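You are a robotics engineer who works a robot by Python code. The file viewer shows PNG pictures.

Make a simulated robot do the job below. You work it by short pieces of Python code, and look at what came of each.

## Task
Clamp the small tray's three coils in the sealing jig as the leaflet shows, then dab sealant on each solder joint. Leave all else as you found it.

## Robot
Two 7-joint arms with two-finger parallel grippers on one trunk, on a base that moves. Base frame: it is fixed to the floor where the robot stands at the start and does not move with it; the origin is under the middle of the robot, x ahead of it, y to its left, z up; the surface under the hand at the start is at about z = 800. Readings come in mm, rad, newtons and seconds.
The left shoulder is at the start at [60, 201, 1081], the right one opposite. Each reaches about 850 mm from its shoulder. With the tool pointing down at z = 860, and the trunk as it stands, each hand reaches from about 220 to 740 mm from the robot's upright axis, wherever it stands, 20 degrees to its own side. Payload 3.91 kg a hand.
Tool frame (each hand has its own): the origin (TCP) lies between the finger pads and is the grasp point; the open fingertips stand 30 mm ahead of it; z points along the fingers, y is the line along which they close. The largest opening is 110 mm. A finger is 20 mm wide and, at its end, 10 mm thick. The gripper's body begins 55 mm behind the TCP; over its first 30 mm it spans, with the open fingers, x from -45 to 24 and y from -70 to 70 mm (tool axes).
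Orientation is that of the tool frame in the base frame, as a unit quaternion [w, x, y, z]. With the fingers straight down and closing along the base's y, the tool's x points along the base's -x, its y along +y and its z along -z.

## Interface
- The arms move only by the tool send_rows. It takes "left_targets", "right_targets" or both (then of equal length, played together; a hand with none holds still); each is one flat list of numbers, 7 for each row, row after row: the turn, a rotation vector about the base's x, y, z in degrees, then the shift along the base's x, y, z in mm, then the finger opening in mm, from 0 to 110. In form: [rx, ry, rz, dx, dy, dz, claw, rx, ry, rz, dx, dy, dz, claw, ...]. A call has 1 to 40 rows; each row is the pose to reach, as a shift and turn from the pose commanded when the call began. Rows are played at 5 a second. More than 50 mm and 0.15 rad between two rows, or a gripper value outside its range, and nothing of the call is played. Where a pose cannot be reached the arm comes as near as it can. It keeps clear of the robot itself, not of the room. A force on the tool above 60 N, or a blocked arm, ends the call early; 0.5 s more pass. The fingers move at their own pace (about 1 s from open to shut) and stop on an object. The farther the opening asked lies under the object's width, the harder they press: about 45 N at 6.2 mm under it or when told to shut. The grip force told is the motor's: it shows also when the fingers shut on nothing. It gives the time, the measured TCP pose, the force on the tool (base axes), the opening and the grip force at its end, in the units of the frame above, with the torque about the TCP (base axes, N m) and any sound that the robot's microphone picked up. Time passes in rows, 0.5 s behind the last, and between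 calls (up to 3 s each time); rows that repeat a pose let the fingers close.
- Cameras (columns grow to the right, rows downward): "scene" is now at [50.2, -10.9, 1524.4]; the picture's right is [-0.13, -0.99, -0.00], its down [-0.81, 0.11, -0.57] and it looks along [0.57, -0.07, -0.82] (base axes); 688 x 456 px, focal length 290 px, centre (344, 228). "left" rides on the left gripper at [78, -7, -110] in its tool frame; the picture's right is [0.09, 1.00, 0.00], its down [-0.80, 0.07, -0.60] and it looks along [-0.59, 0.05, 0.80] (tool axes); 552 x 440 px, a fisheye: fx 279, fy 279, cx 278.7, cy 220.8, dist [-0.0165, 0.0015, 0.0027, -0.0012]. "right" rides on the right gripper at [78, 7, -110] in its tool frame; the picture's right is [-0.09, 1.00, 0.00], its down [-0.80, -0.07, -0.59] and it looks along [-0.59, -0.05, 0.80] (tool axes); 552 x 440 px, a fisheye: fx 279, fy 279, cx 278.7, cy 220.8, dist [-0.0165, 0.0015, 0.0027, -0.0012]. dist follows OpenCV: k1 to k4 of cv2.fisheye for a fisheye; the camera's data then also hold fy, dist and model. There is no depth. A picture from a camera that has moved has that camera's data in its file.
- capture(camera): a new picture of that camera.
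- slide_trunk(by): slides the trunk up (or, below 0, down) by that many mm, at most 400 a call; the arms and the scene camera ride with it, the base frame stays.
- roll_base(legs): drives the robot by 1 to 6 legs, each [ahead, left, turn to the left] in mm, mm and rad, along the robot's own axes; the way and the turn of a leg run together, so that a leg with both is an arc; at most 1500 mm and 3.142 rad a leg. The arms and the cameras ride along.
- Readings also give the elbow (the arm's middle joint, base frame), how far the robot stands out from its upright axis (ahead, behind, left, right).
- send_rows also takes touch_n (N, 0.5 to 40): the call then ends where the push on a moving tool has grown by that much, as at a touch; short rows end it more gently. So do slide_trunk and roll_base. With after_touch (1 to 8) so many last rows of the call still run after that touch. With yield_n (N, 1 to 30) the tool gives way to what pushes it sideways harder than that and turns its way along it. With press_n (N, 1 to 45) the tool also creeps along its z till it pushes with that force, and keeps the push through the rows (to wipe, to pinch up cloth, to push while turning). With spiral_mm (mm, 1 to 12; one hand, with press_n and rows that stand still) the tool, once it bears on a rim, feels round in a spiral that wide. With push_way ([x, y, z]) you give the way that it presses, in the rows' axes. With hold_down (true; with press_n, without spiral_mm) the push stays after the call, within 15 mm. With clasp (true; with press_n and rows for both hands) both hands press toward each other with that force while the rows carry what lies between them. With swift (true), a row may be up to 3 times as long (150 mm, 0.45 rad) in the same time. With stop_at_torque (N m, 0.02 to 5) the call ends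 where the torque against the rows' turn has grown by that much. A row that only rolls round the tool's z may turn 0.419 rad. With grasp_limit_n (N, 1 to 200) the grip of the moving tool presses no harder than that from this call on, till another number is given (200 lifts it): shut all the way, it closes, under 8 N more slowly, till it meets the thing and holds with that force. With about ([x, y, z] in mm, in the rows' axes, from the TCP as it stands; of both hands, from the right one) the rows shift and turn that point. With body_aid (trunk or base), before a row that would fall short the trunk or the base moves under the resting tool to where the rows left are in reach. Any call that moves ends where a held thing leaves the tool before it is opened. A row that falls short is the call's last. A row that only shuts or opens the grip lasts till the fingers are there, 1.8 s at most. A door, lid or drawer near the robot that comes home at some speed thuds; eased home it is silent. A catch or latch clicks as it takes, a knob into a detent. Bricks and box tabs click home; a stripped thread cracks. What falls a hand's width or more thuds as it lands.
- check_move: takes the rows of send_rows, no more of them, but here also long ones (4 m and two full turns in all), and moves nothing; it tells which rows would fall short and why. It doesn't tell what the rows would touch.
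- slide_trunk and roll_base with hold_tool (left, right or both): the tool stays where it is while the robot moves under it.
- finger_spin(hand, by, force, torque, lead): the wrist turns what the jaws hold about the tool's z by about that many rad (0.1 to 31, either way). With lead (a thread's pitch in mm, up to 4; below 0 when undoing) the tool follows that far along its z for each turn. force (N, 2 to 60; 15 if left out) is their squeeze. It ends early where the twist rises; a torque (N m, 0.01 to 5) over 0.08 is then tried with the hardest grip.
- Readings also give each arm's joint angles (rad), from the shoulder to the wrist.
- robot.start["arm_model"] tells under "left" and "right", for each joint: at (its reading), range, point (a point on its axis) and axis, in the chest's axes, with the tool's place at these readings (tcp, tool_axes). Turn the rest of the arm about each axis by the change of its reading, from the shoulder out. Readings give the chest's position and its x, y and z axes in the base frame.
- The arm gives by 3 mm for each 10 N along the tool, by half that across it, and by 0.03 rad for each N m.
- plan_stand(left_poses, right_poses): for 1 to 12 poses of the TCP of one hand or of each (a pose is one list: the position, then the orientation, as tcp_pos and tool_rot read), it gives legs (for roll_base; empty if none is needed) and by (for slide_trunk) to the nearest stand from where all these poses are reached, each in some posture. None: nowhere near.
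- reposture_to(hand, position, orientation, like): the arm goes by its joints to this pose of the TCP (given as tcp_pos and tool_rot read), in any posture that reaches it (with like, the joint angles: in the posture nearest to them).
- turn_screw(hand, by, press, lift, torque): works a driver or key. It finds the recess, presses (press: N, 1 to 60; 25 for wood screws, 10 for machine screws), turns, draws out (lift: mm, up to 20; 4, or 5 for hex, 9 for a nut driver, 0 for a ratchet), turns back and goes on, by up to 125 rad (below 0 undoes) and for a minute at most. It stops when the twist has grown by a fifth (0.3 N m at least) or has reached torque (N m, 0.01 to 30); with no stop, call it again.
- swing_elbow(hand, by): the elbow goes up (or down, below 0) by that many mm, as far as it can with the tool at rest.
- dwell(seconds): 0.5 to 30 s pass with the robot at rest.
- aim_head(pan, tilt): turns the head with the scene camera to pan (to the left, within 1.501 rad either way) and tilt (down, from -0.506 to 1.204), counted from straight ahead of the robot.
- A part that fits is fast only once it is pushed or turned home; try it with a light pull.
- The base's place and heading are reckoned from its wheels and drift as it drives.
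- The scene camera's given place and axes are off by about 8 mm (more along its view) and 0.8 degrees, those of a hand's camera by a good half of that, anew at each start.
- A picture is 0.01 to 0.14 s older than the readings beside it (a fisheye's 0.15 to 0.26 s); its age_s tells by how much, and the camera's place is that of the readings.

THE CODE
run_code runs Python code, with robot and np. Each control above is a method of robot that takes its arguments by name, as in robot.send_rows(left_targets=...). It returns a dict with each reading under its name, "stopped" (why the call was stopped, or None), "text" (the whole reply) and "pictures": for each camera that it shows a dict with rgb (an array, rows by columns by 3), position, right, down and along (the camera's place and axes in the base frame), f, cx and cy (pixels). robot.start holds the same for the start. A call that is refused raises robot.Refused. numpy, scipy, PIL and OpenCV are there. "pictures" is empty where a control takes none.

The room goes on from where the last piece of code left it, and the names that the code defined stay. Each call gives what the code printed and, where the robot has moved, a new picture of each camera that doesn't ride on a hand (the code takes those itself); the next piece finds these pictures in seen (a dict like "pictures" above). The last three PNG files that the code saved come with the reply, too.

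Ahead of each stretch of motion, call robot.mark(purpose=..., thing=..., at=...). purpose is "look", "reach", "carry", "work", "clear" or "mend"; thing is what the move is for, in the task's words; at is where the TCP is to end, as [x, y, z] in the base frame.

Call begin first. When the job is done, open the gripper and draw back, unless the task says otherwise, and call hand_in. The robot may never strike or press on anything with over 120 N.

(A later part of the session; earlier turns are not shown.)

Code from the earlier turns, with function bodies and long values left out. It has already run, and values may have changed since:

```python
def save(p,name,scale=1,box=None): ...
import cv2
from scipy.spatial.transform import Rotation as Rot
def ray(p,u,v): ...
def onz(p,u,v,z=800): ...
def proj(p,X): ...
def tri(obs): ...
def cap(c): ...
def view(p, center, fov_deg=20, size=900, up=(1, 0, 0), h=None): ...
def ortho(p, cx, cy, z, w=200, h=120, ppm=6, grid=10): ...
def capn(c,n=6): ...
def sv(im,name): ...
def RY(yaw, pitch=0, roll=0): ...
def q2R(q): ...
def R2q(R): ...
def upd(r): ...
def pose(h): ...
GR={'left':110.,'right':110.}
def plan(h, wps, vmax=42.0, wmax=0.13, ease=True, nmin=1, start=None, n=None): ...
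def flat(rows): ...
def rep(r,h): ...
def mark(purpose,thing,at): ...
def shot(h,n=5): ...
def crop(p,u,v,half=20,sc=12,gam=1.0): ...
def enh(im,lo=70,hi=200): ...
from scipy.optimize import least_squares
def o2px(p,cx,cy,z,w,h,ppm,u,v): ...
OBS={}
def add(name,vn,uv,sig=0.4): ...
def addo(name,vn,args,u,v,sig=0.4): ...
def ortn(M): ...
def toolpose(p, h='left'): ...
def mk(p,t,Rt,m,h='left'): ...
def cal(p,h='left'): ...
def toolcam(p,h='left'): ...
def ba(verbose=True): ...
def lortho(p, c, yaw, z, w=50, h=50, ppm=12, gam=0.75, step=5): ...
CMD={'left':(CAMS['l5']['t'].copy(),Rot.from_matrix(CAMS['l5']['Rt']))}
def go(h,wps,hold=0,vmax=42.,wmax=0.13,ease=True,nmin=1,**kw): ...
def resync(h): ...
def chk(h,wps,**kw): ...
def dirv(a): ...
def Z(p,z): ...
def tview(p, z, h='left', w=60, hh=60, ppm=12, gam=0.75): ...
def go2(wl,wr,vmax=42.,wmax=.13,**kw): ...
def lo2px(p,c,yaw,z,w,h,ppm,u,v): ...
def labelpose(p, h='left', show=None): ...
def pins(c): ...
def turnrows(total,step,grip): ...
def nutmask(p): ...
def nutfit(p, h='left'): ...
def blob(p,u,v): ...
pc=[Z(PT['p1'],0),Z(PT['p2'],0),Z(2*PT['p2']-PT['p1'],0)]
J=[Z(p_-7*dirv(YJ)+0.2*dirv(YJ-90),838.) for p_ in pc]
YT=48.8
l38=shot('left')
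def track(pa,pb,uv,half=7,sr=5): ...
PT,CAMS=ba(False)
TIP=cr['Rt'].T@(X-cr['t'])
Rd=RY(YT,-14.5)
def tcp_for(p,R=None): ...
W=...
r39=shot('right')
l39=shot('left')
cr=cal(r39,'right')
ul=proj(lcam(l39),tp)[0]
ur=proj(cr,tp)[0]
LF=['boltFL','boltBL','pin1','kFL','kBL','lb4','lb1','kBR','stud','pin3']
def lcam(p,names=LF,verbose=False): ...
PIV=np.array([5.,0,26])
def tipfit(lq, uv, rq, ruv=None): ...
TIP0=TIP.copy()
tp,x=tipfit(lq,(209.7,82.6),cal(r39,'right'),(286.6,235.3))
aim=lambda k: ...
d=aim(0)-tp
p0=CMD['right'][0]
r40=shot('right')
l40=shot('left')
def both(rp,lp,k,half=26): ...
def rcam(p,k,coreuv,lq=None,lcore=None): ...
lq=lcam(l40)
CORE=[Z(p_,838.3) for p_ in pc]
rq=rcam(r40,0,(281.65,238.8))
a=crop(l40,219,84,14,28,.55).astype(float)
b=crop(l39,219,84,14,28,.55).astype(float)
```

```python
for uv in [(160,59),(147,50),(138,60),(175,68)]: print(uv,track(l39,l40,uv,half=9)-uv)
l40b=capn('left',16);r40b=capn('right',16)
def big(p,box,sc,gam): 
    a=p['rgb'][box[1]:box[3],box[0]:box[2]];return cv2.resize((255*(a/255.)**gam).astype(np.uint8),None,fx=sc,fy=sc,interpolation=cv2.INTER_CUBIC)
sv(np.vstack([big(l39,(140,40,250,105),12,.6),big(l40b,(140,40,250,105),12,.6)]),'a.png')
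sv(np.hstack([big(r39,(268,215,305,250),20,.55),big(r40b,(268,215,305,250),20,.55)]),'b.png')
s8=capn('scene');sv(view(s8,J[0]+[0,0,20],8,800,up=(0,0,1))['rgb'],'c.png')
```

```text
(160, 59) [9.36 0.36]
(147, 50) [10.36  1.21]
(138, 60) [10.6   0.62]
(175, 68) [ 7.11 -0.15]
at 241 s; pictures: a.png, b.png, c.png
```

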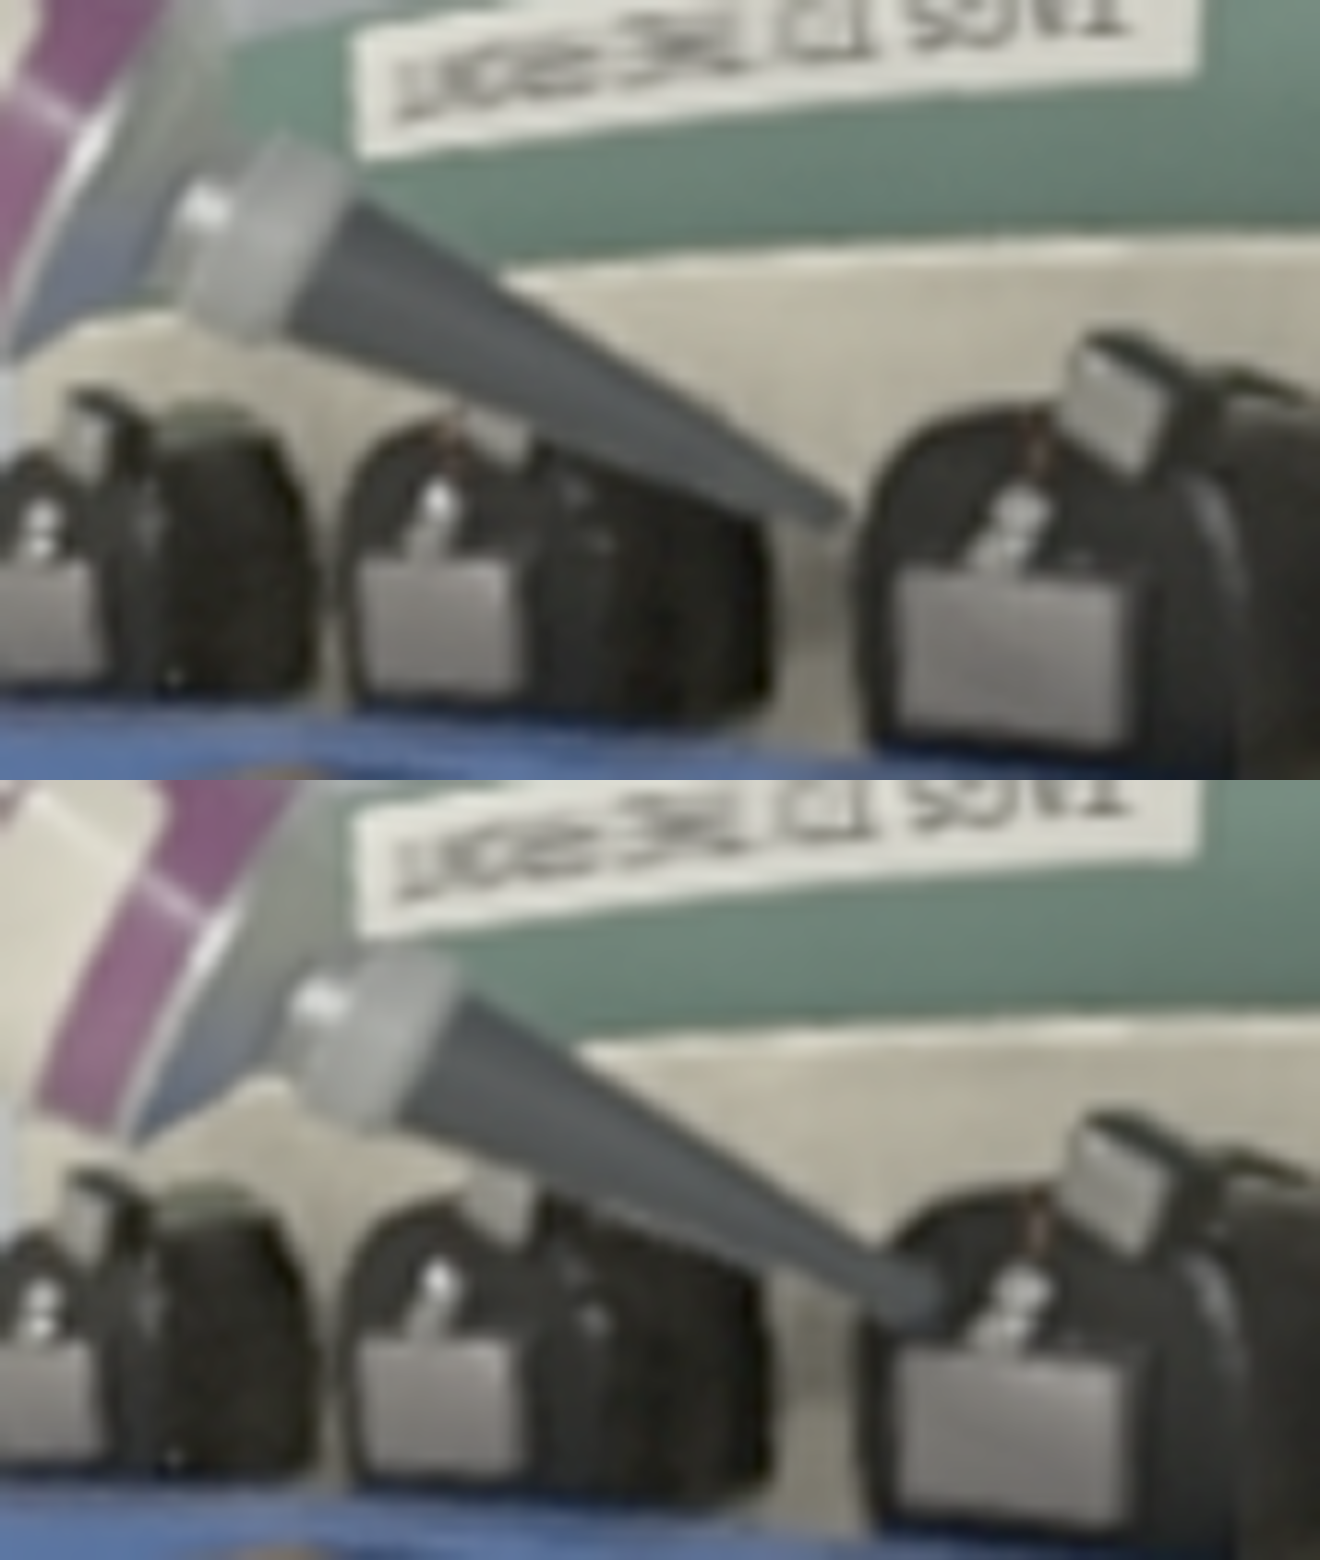

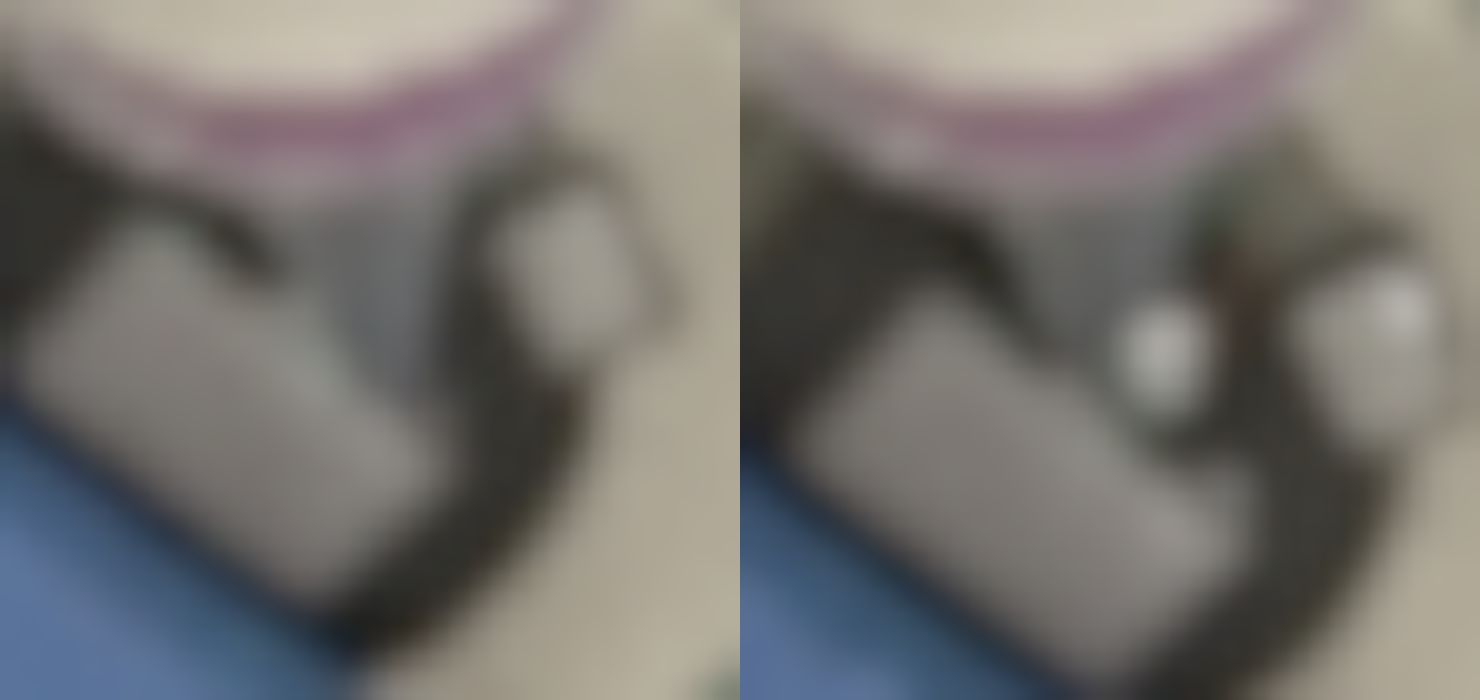

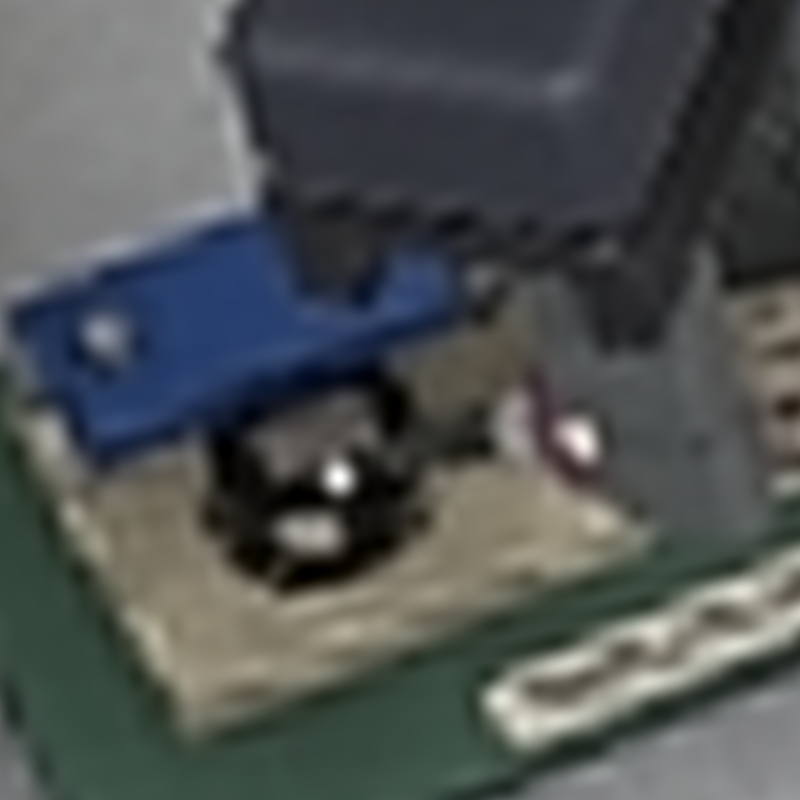

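```python
p0=CMD['right'][0]
r=go('right',[(p0+[0,1.0,-2.7],Rd,5)],vmax=1.0,ease=False,hold=1)
l41=shot('left',10);r41=shot('right',10)
def squeeze(F,nrows,back=5):
    r=upd(robot.send_rows(right_targets=flat([[0,0,0,0,0,0,0]]*nrows),grasp_limit_n=F));GR['right']=0;rep(r,'right')
    return r
def pair(lp,rp,k=0):
    u=proj(lcam(lp),J[k])[0];u0,v0=int(u[0]),int(u[1])
    return np.hstack([big(lp,(u0-26,v0-17,u0+18,v0+17),18,.6),big(rp,(268,217,305,251),18,.6)])
sv(pair(l41,r41),'a.png')
```

```text
right t 242.4 pos [ 516.8 -720.6  917. ] yaw 48.8 zaxis [-0.163, -0.183, -0.969] F [0.3, -0.6, 0.2] M [0.02, 0.0, -0.01] w 30.4 gf 4.3 stopped None
   ["right joints allow a turn about the tool's z of: [4.538, -2.967]"]
   meas-cmd [-1.58 -0.39  0.63] [ 0.32 -0.11 -0.02]
at 242 s; pictures: scene, a.png
```

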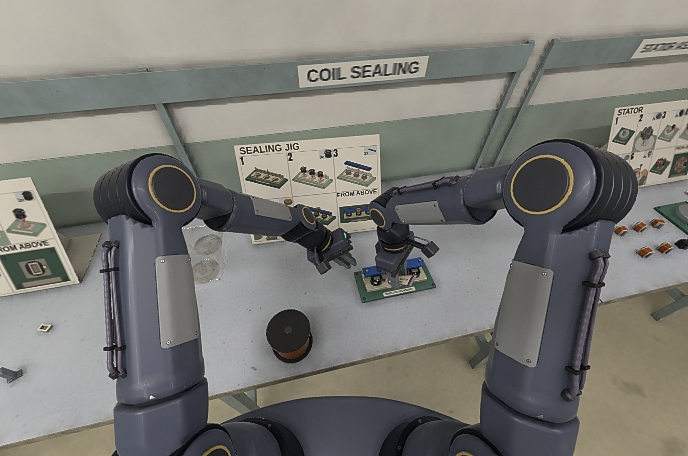

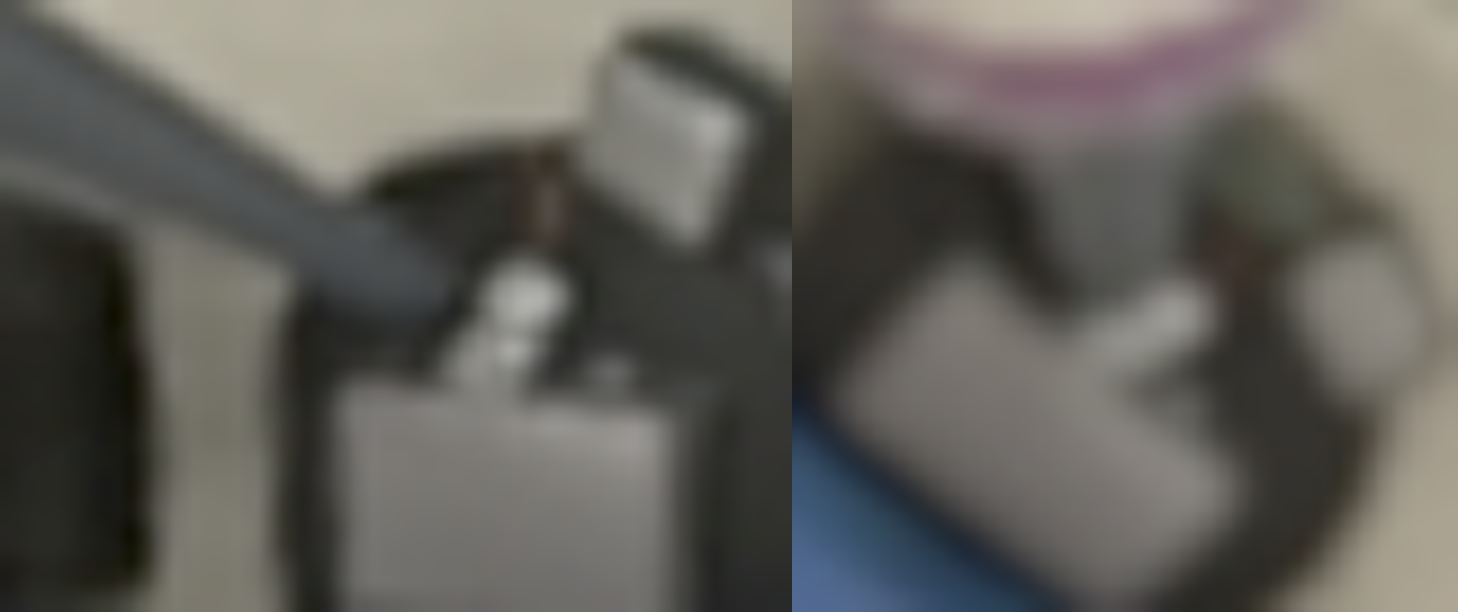

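```python
def squeeze(F,nrows,back=5):
    r=upd(robot.send_rows(right_targets=flat([[0,0,0,0,0,0,5]]*nrows),grasp_limit_n=F))
    r2=upd(robot.send_rows(right_targets=flat([[0,0,0,0,0,0,5]]*1),grasp_limit_n=back))
    rep(r,'right');rep(r2,'right')
p0=CMD['right'][0]
r=go('right',[(p0+1.7*dirv(YT),Rd,5)],vmax=1.0,ease=False)
squeeze(10,2)
l42=shot('left',10);r42=shot('right',10)
sv(np.vstack([pair(l41,r41),pair(l42,r42)]),'a.png')
```

```text
right t 243.1 pos [ 519.  -718.2  916.6] yaw 48.8 zaxis [-0.163, -0.183, -0.969] F [-0.5, 0.5, 0.8] M [0.03, 0.03, 0.0] w 30.4 gf 4.0 stopped None
   ["right joints allow a turn about the tool's z of: [4.538, -2.967]"]
   meas-cmd [-0.5   0.73  0.23] [ 0.32 -0.11 -0.02]
right t 243.6 pos [ 519.1 -718.3  917.1] yaw 48.8 zaxis [-0.166, -0.182, -0.969] F [0.9, 0.2, -1.6] M [-0.03, -0.01, 0.01] w 29.9 gf 11.9 stopped None
   ["right joints allow a turn about the tool's z of: [4.538, -2.967]"]
right t 244.3 pos [ 519.1 -718.3  917.1] yaw 48.8 zaxis [-0.166, -0.182, -0.969] F [-0.6, 0.0, 0.2] M [-0.01, -0.01, -0.02] w 30.2 gf 6.5 stopped None
   ["right joints allow a turn about the tool's z of: [4.538, -2.967]"]
at 244 s; pictures: scene, a.png
```

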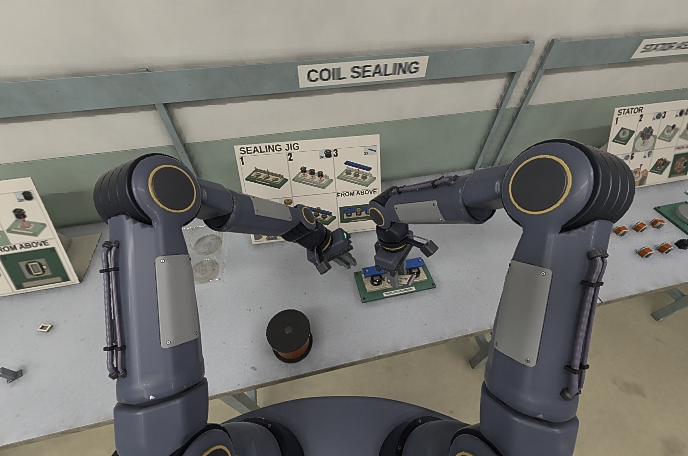

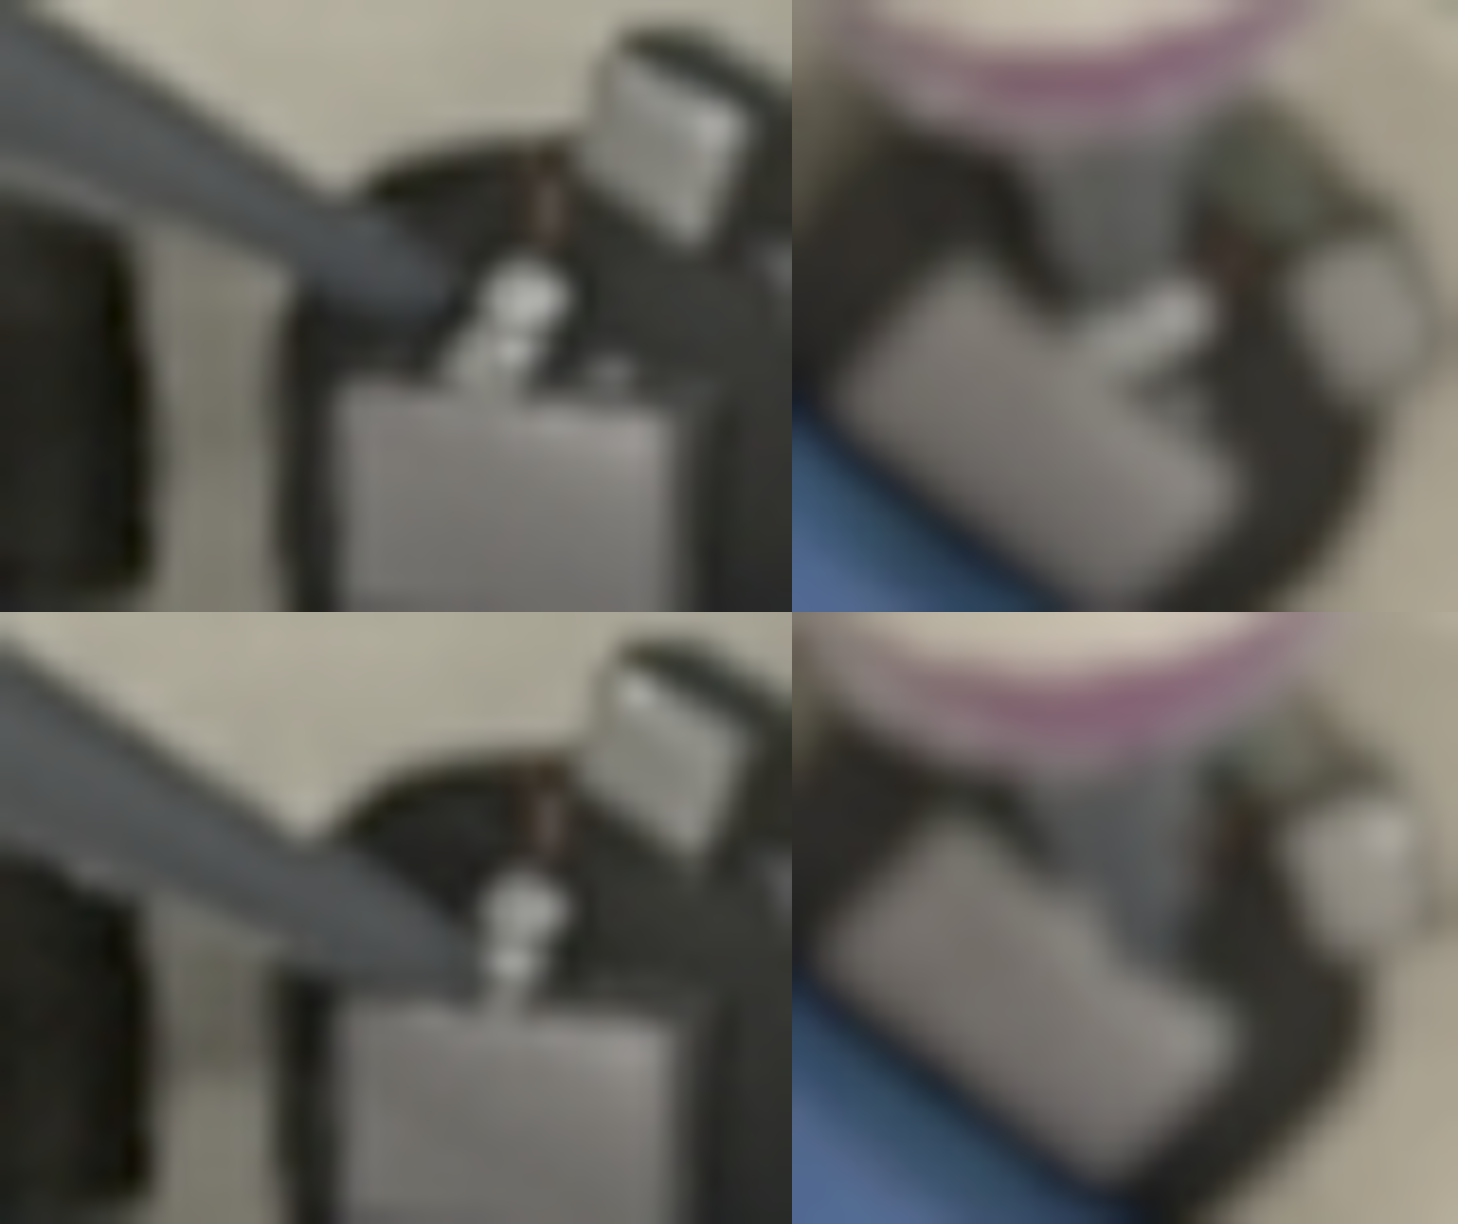

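```python
squeeze(20,2,back=6)
l43=shot('left',10);r43=shot('right',10)
sv(np.vstack([pair(l42,r42),pair(l43,r43)]),'a.png')
```

```text
right t 245.3 pos [ 519.1 -718.4  916.9] yaw 48.8 zaxis [-0.168, -0.183, -0.969] F [0.0, 0.0, -1.1] M [-0.02, -0.04, -0.01] w 29.5 gf 18.1 stopped None
   ["right joints allow a turn about the tool's z of: [4.538, -2.967]"]
right t 245.8 pos [ 519.1 -718.4  916.9] yaw 48.8 zaxis [-0.168, -0.183, -0.969] F [-0.2, -0.3, -0.7] M [-0.04, -0.03, 0.0] w 30.2 gf 6.0 stopped None
   ["right joints allow a turn about the tool's z of: [4.538, -2.967]"]
at 246 s; pictures: scene, a.png
```

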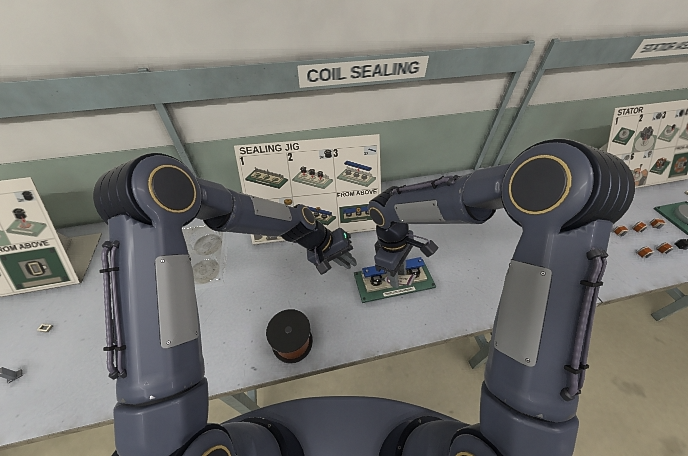

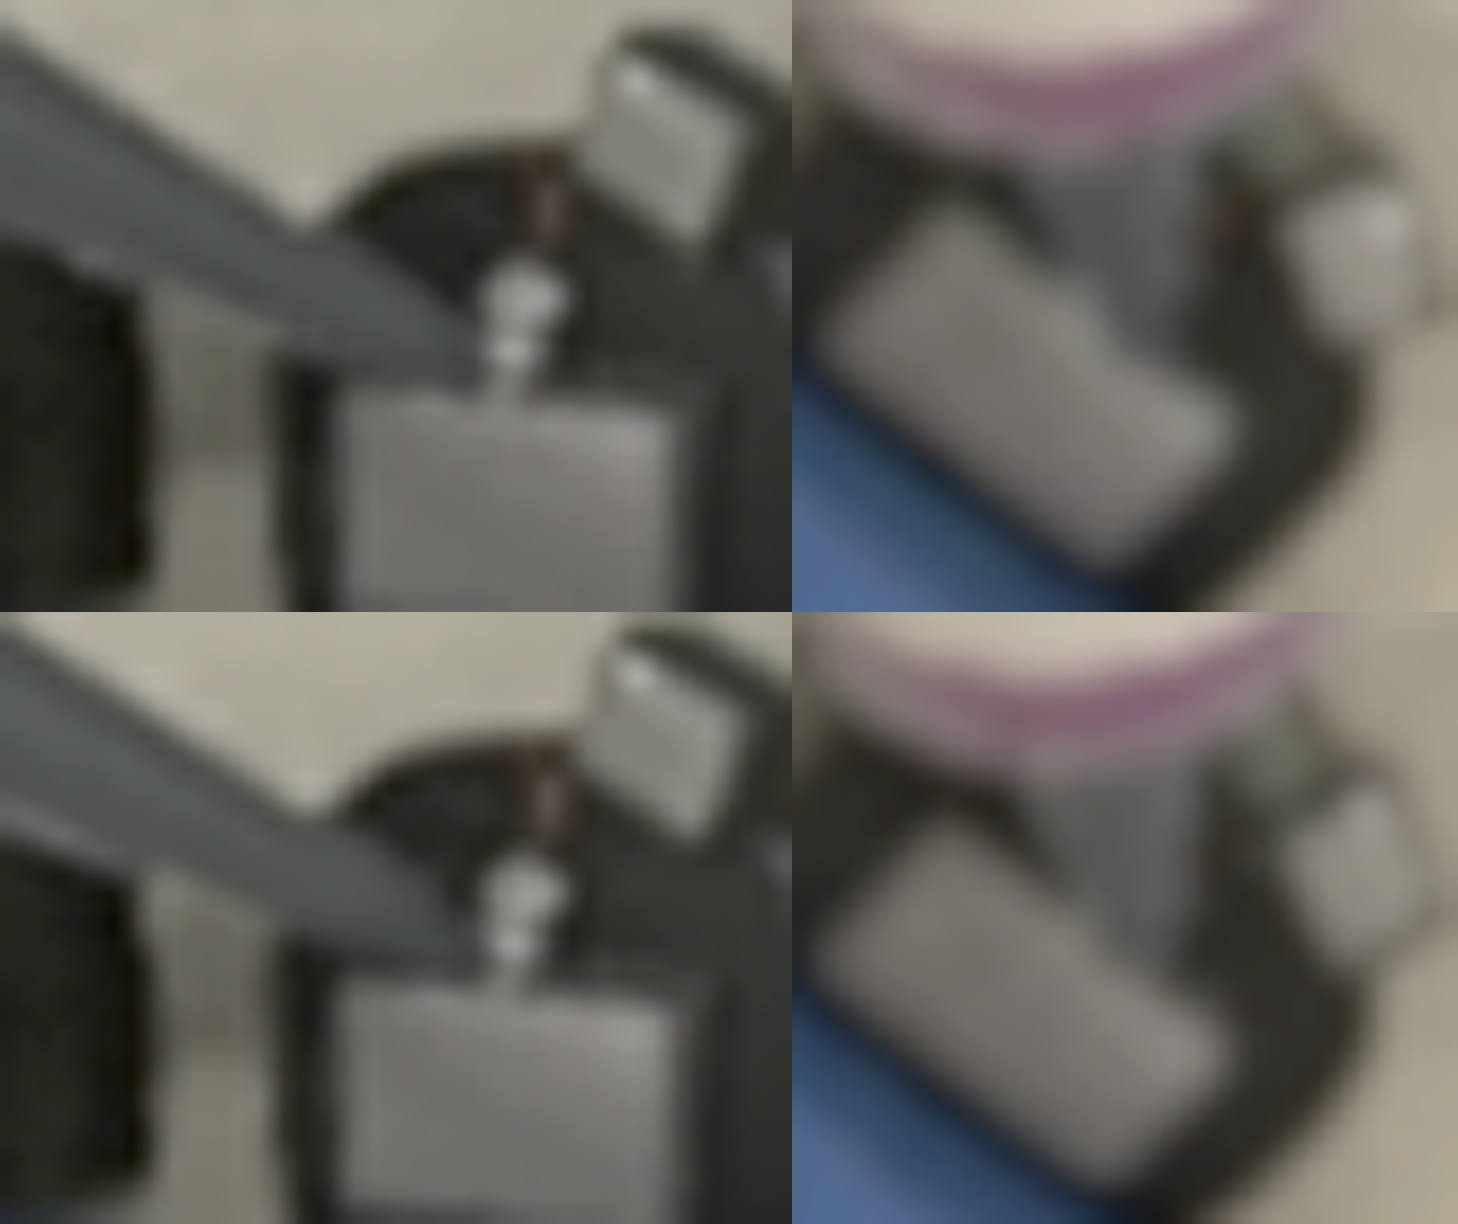

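```python
lq=lcam(l43);rq=rcam(r43,0,(281.1,238.6))
print('tip',tri([(lq,222.0,85.5),(rq,287.3,237.0)]))
squeeze(30,5,back=6)
l44=shot('left',10);r44=shot('right',10)
sv(np.vstack([pair(l43,r43),pair(l44,r44)]),'a.png')
```

```text
right shift [0.79 0.03 0.  ]
tip (array([ 550.37, -680.67,  840.85]), [array([-0.2,  0.8]), array([ 0.5, -0.5])])
right t 246.9 pos [ 518.2 -719.3  916. ] yaw 48.8 zaxis [-0.168, -0.181, -0.969] F [0.5, -0.7, 0.3] M [0.0, 0.02, -0.01] w 29.7 gf 24.5 stopped None
   ["right joints allow a turn about the tool's z of: [4.538, -2.967]"]
right t 247.7 pos [ 518.2 -719.3  916. ] yaw 48.8 zaxis [-0.168, -0.181, -0.969] F [-0.2, 0.0, -0.3] M [0.03, -0.01, 0.0] w 30.1 gf 7.0 stopped None
   ["right joints allow a turn about the tool's z of: [4.538, -2.967]"]
at 248 s; pictures: scene, a.png
```

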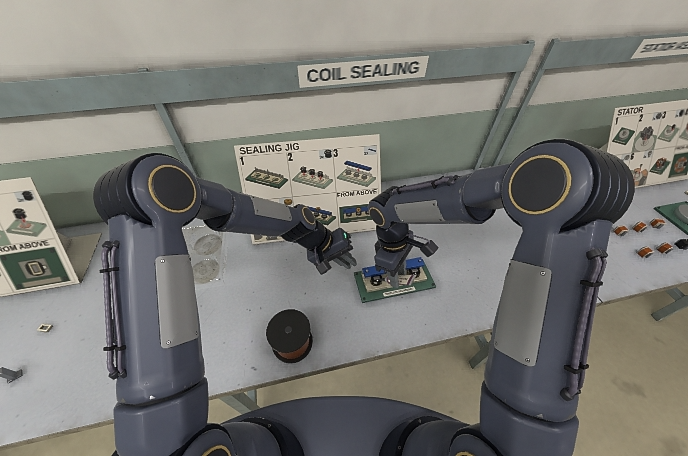

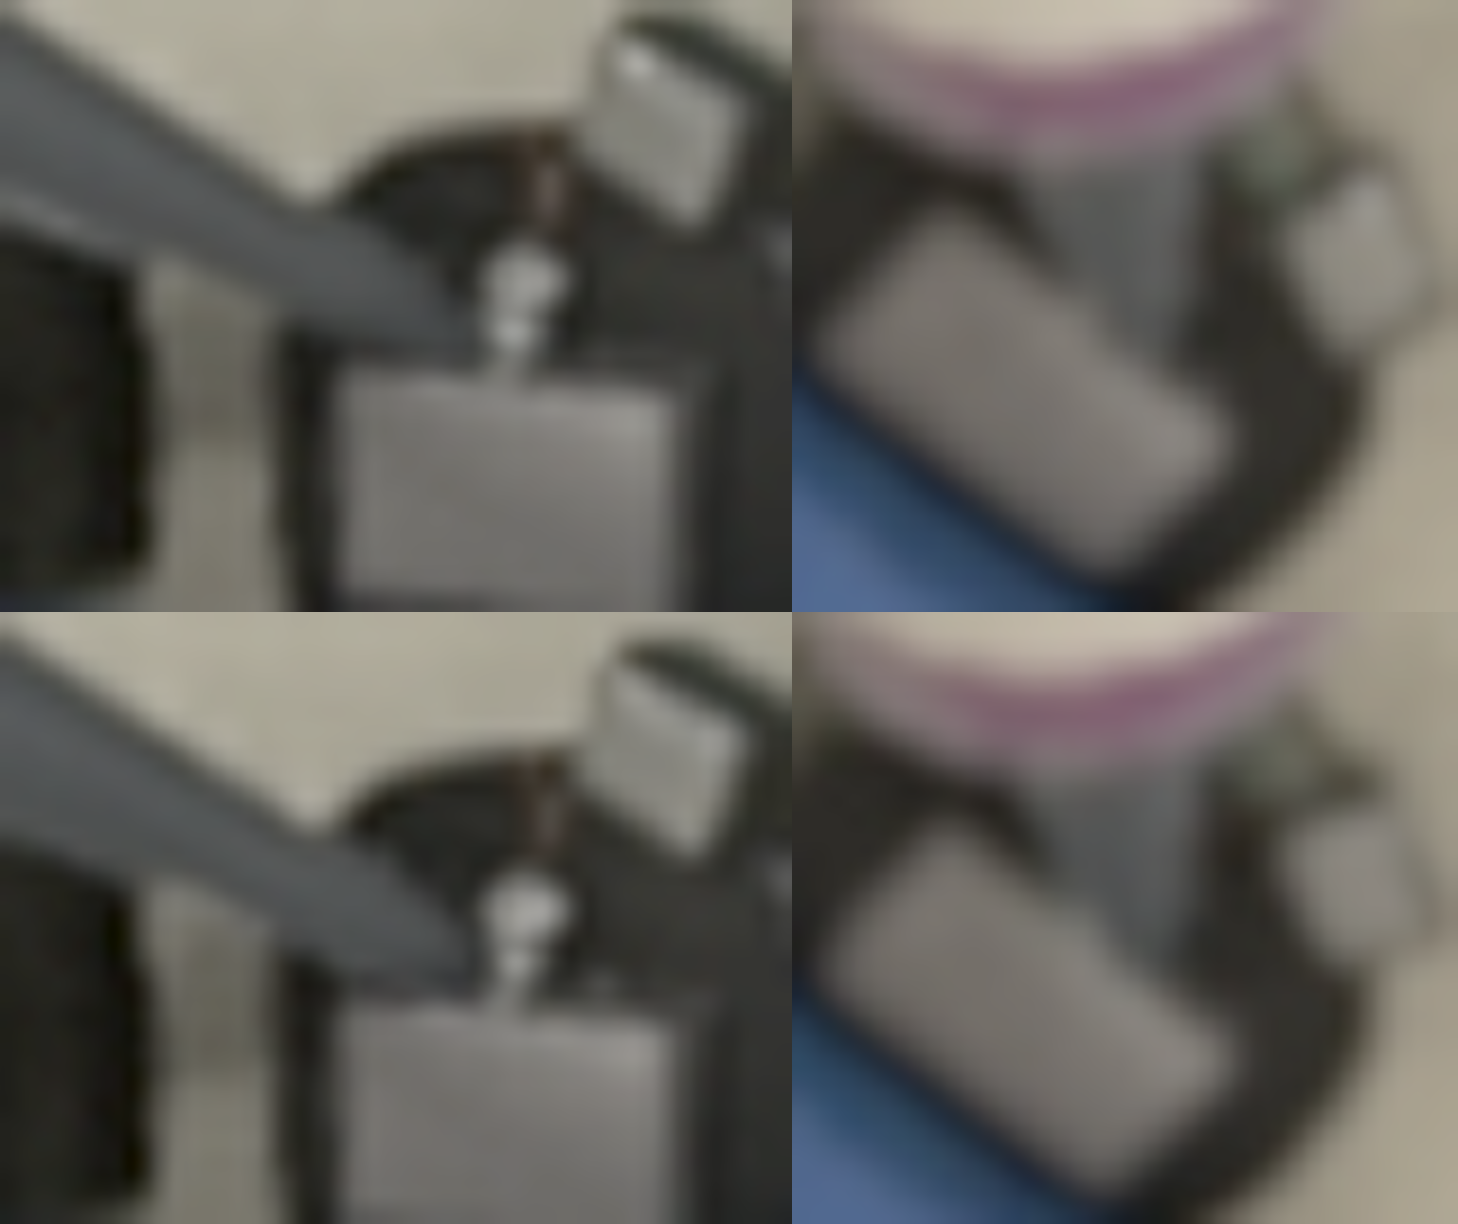

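```python
d=np.abs(l44['rgb'].astype(float)-l42['rgb']).max(-1)
sv(np.vstack([big(l44,(100,10,340,170),5,.8),cv2.resize(np.repeat(np.clip(d[10:170,100:340]*6,0,255).astype(np.uint8)[...,None],3,2),None,fx=5,fy=5)]),'b.png')
p0=CMD['right'][0]
p1_=p0+np.array([-0.6,-1.0,0])
r=go('right',[(p1_+[0,0,-1],Rd,5),(p1_+[0,0,-5],Rd,5)],vmax=.5,ease=False,touch_n=1.2,grasp_limit_n=14)
l45=shot('left',10);r45=shot('right',10)
sv(np.vstack([pair(l44,r44),pair(l45,r45)]),'a.png')
```

```text
right t 250.6 pos [ 516.3 -720.8  911. ] yaw 48.8 zaxis [-0.163, -0.183, -0.969] F [-0.4, -0.5, 0.1] M [0.05, -0.04, 0.0] w 29.8 gf 12.2 stopped None
   ["right joints allow a turn about the tool's z of: [4.538, -2.967]"]
   meas-cmd [-2.6  -0.87 -0.37] [ 0.32 -0.11 -0.02]
at 251 s; pictures: scene, b.png, a.png
```

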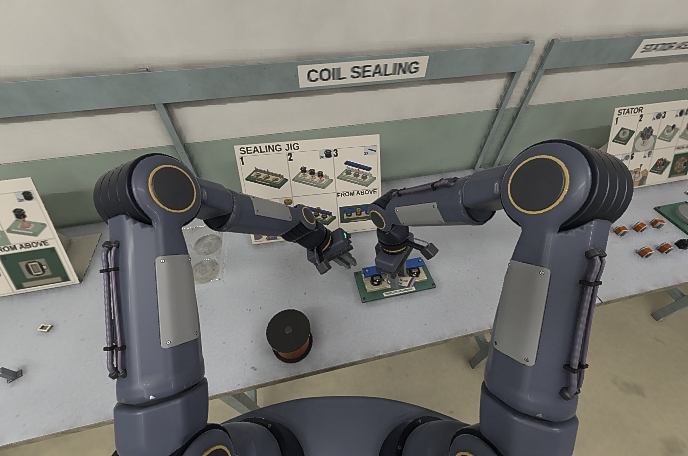

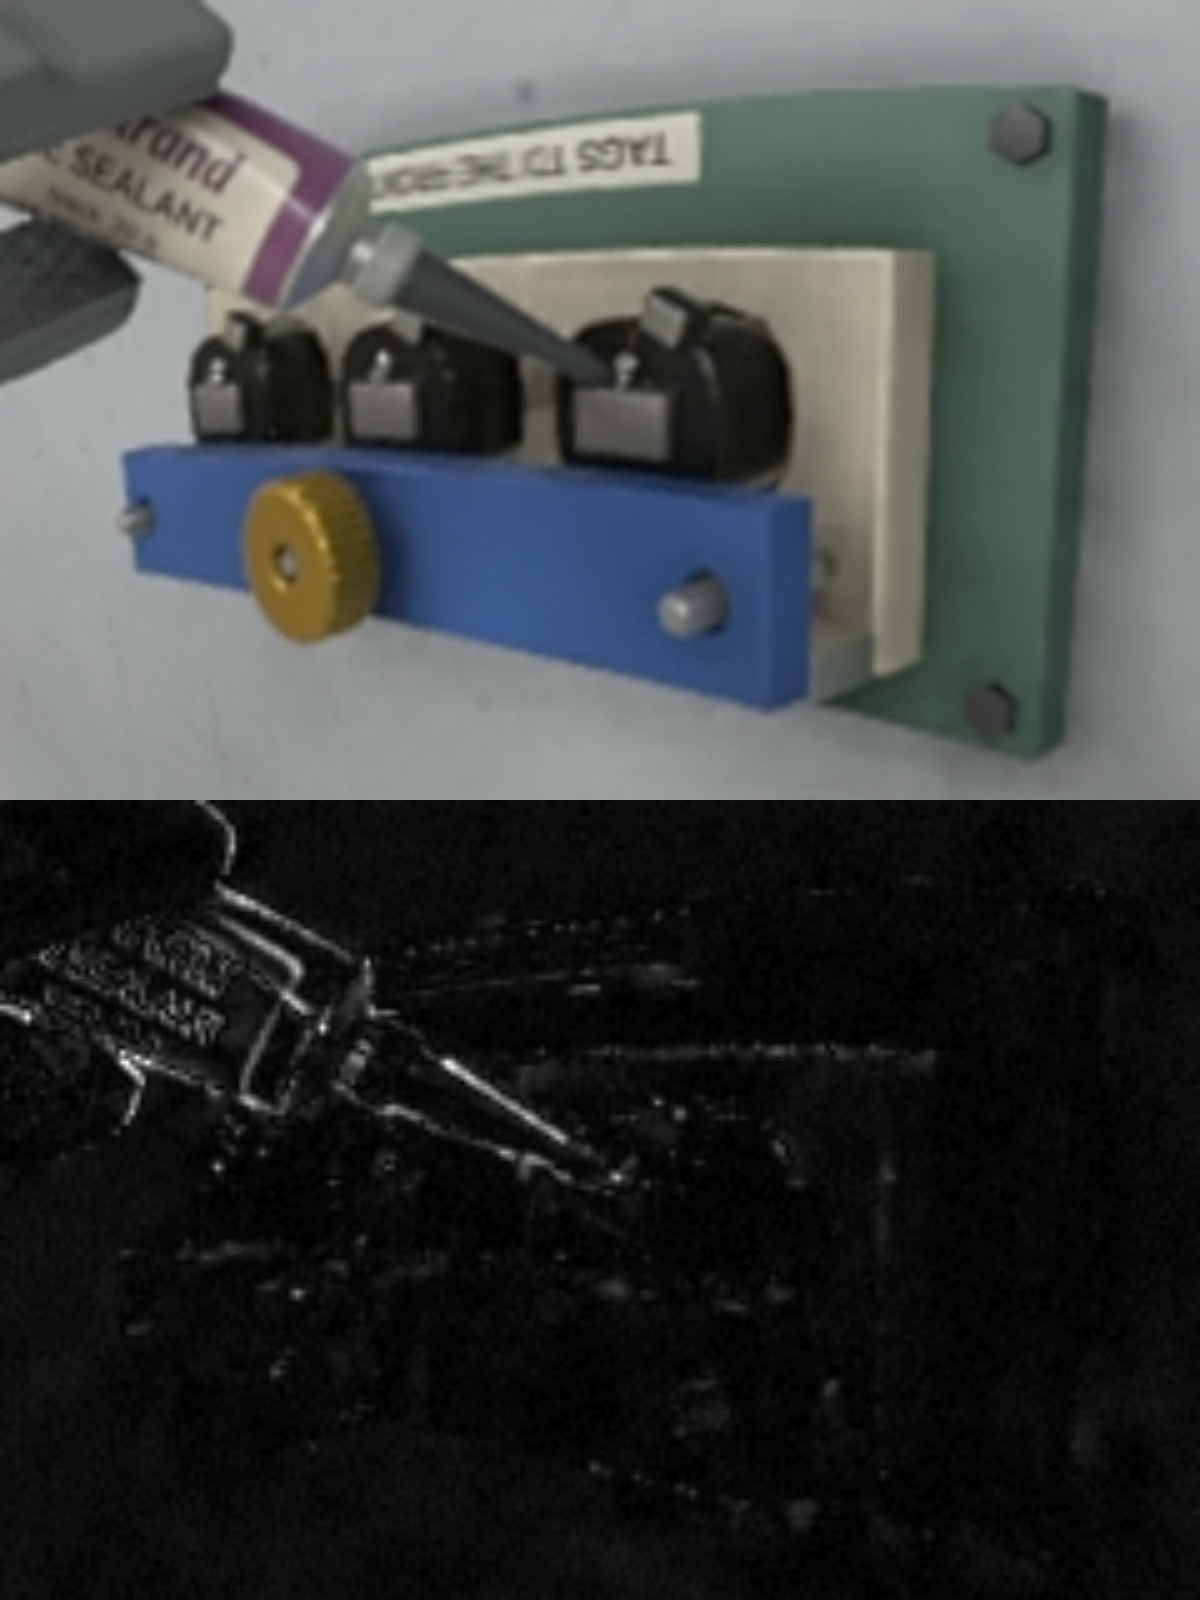

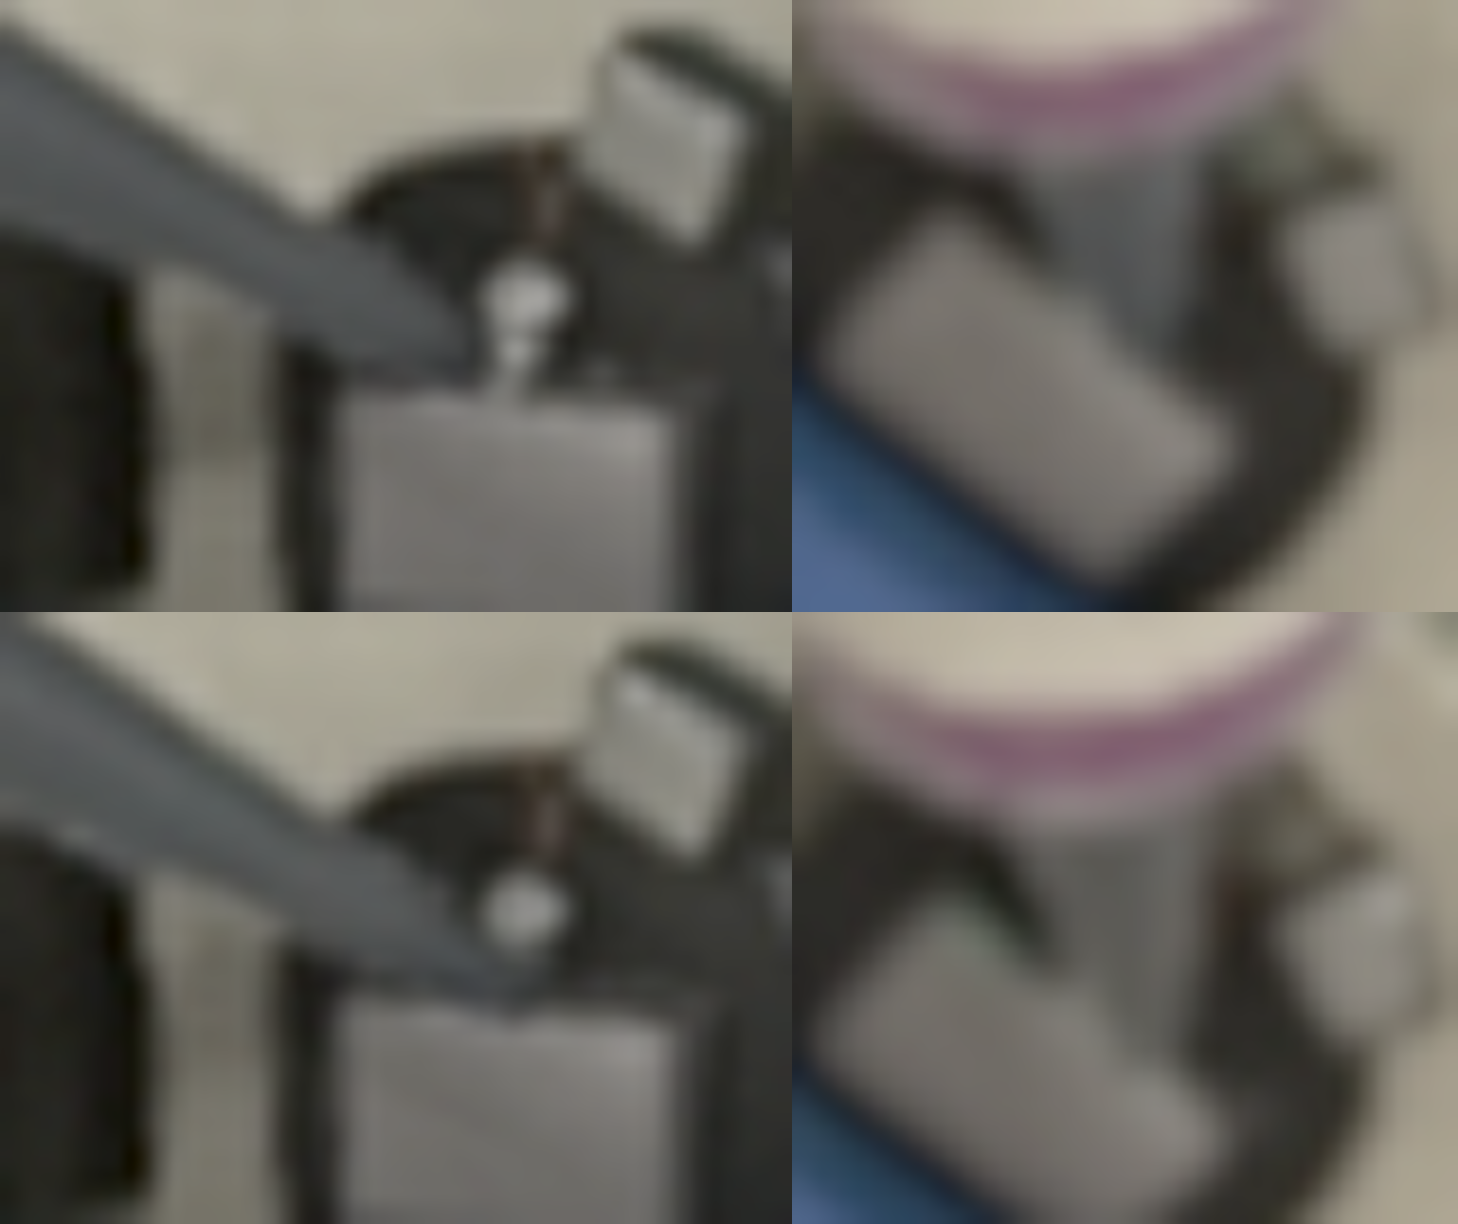

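```python
lq=lcam(l45);rq=rcam(r45,0,(280.9,243.2))
X,e=tri([(lq,224.8,86.3),(rq,287.6,242.0)]);print('tip',X,e)
p0=CMD['right'][0]
r=go('right',[(p0+[-1.3,-1.6,0],Rd,5)],vmax=1.0,ease=False)
l46=shot('left',10);r46=shot('right',10)
squeeze(45,5,back=12)
l47=shot('left',10);r47=shot('right',10)
sv(np.vstack([pair(l46,r46),pair(l47,r47)]),'a.png')
```

```text
right shift [1.89 0.61 0.  ]
tip [ 551.04 -679.58  839.04] [array([-0.2,  0.7]), array([ 0.4, -0.4])]
right t 251.5 pos [ 516.  -720.4  910.4] yaw 48.8 zaxis [-0.161, -0.182, -0.97] F [-0.2, -0.1, -0.6] M [-0.02, -0.01, -0.03] w 29.8 gf 12.4 stopped None
   ["right joints allow a turn about the tool's z of: [4.538, -2.967]"]
   meas-cmd [-1.6   1.13 -0.97] [ 0.36 -0.21 -0.02]
right t 252.6 pos [ 515.8 -720.1  910.4] yaw 48.8 zaxis [-0.165, -0.188, -0.968] F [-0.4, -0.7, -0.6] M [-0.01, 0.0, -0.01] w 29.3 gf 42.4 stopped None
   ["right joints allow a turn about the tool's z of: [4.538, -2.967]"]
right t 253.5 pos [ 515.8 -720.1  910.4] yaw 48.8 zaxis [-0.165, -0.188, -0.968] F [-1.0, -0.1, -0.3] M [0.04, -0.02, 0.01] w 29.8 gf 13.5 stopped None
   ["right joints allow a turn about the tool's z of: [4.538, -2.967]"]
at 254 s; pictures: scene, a.png
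```

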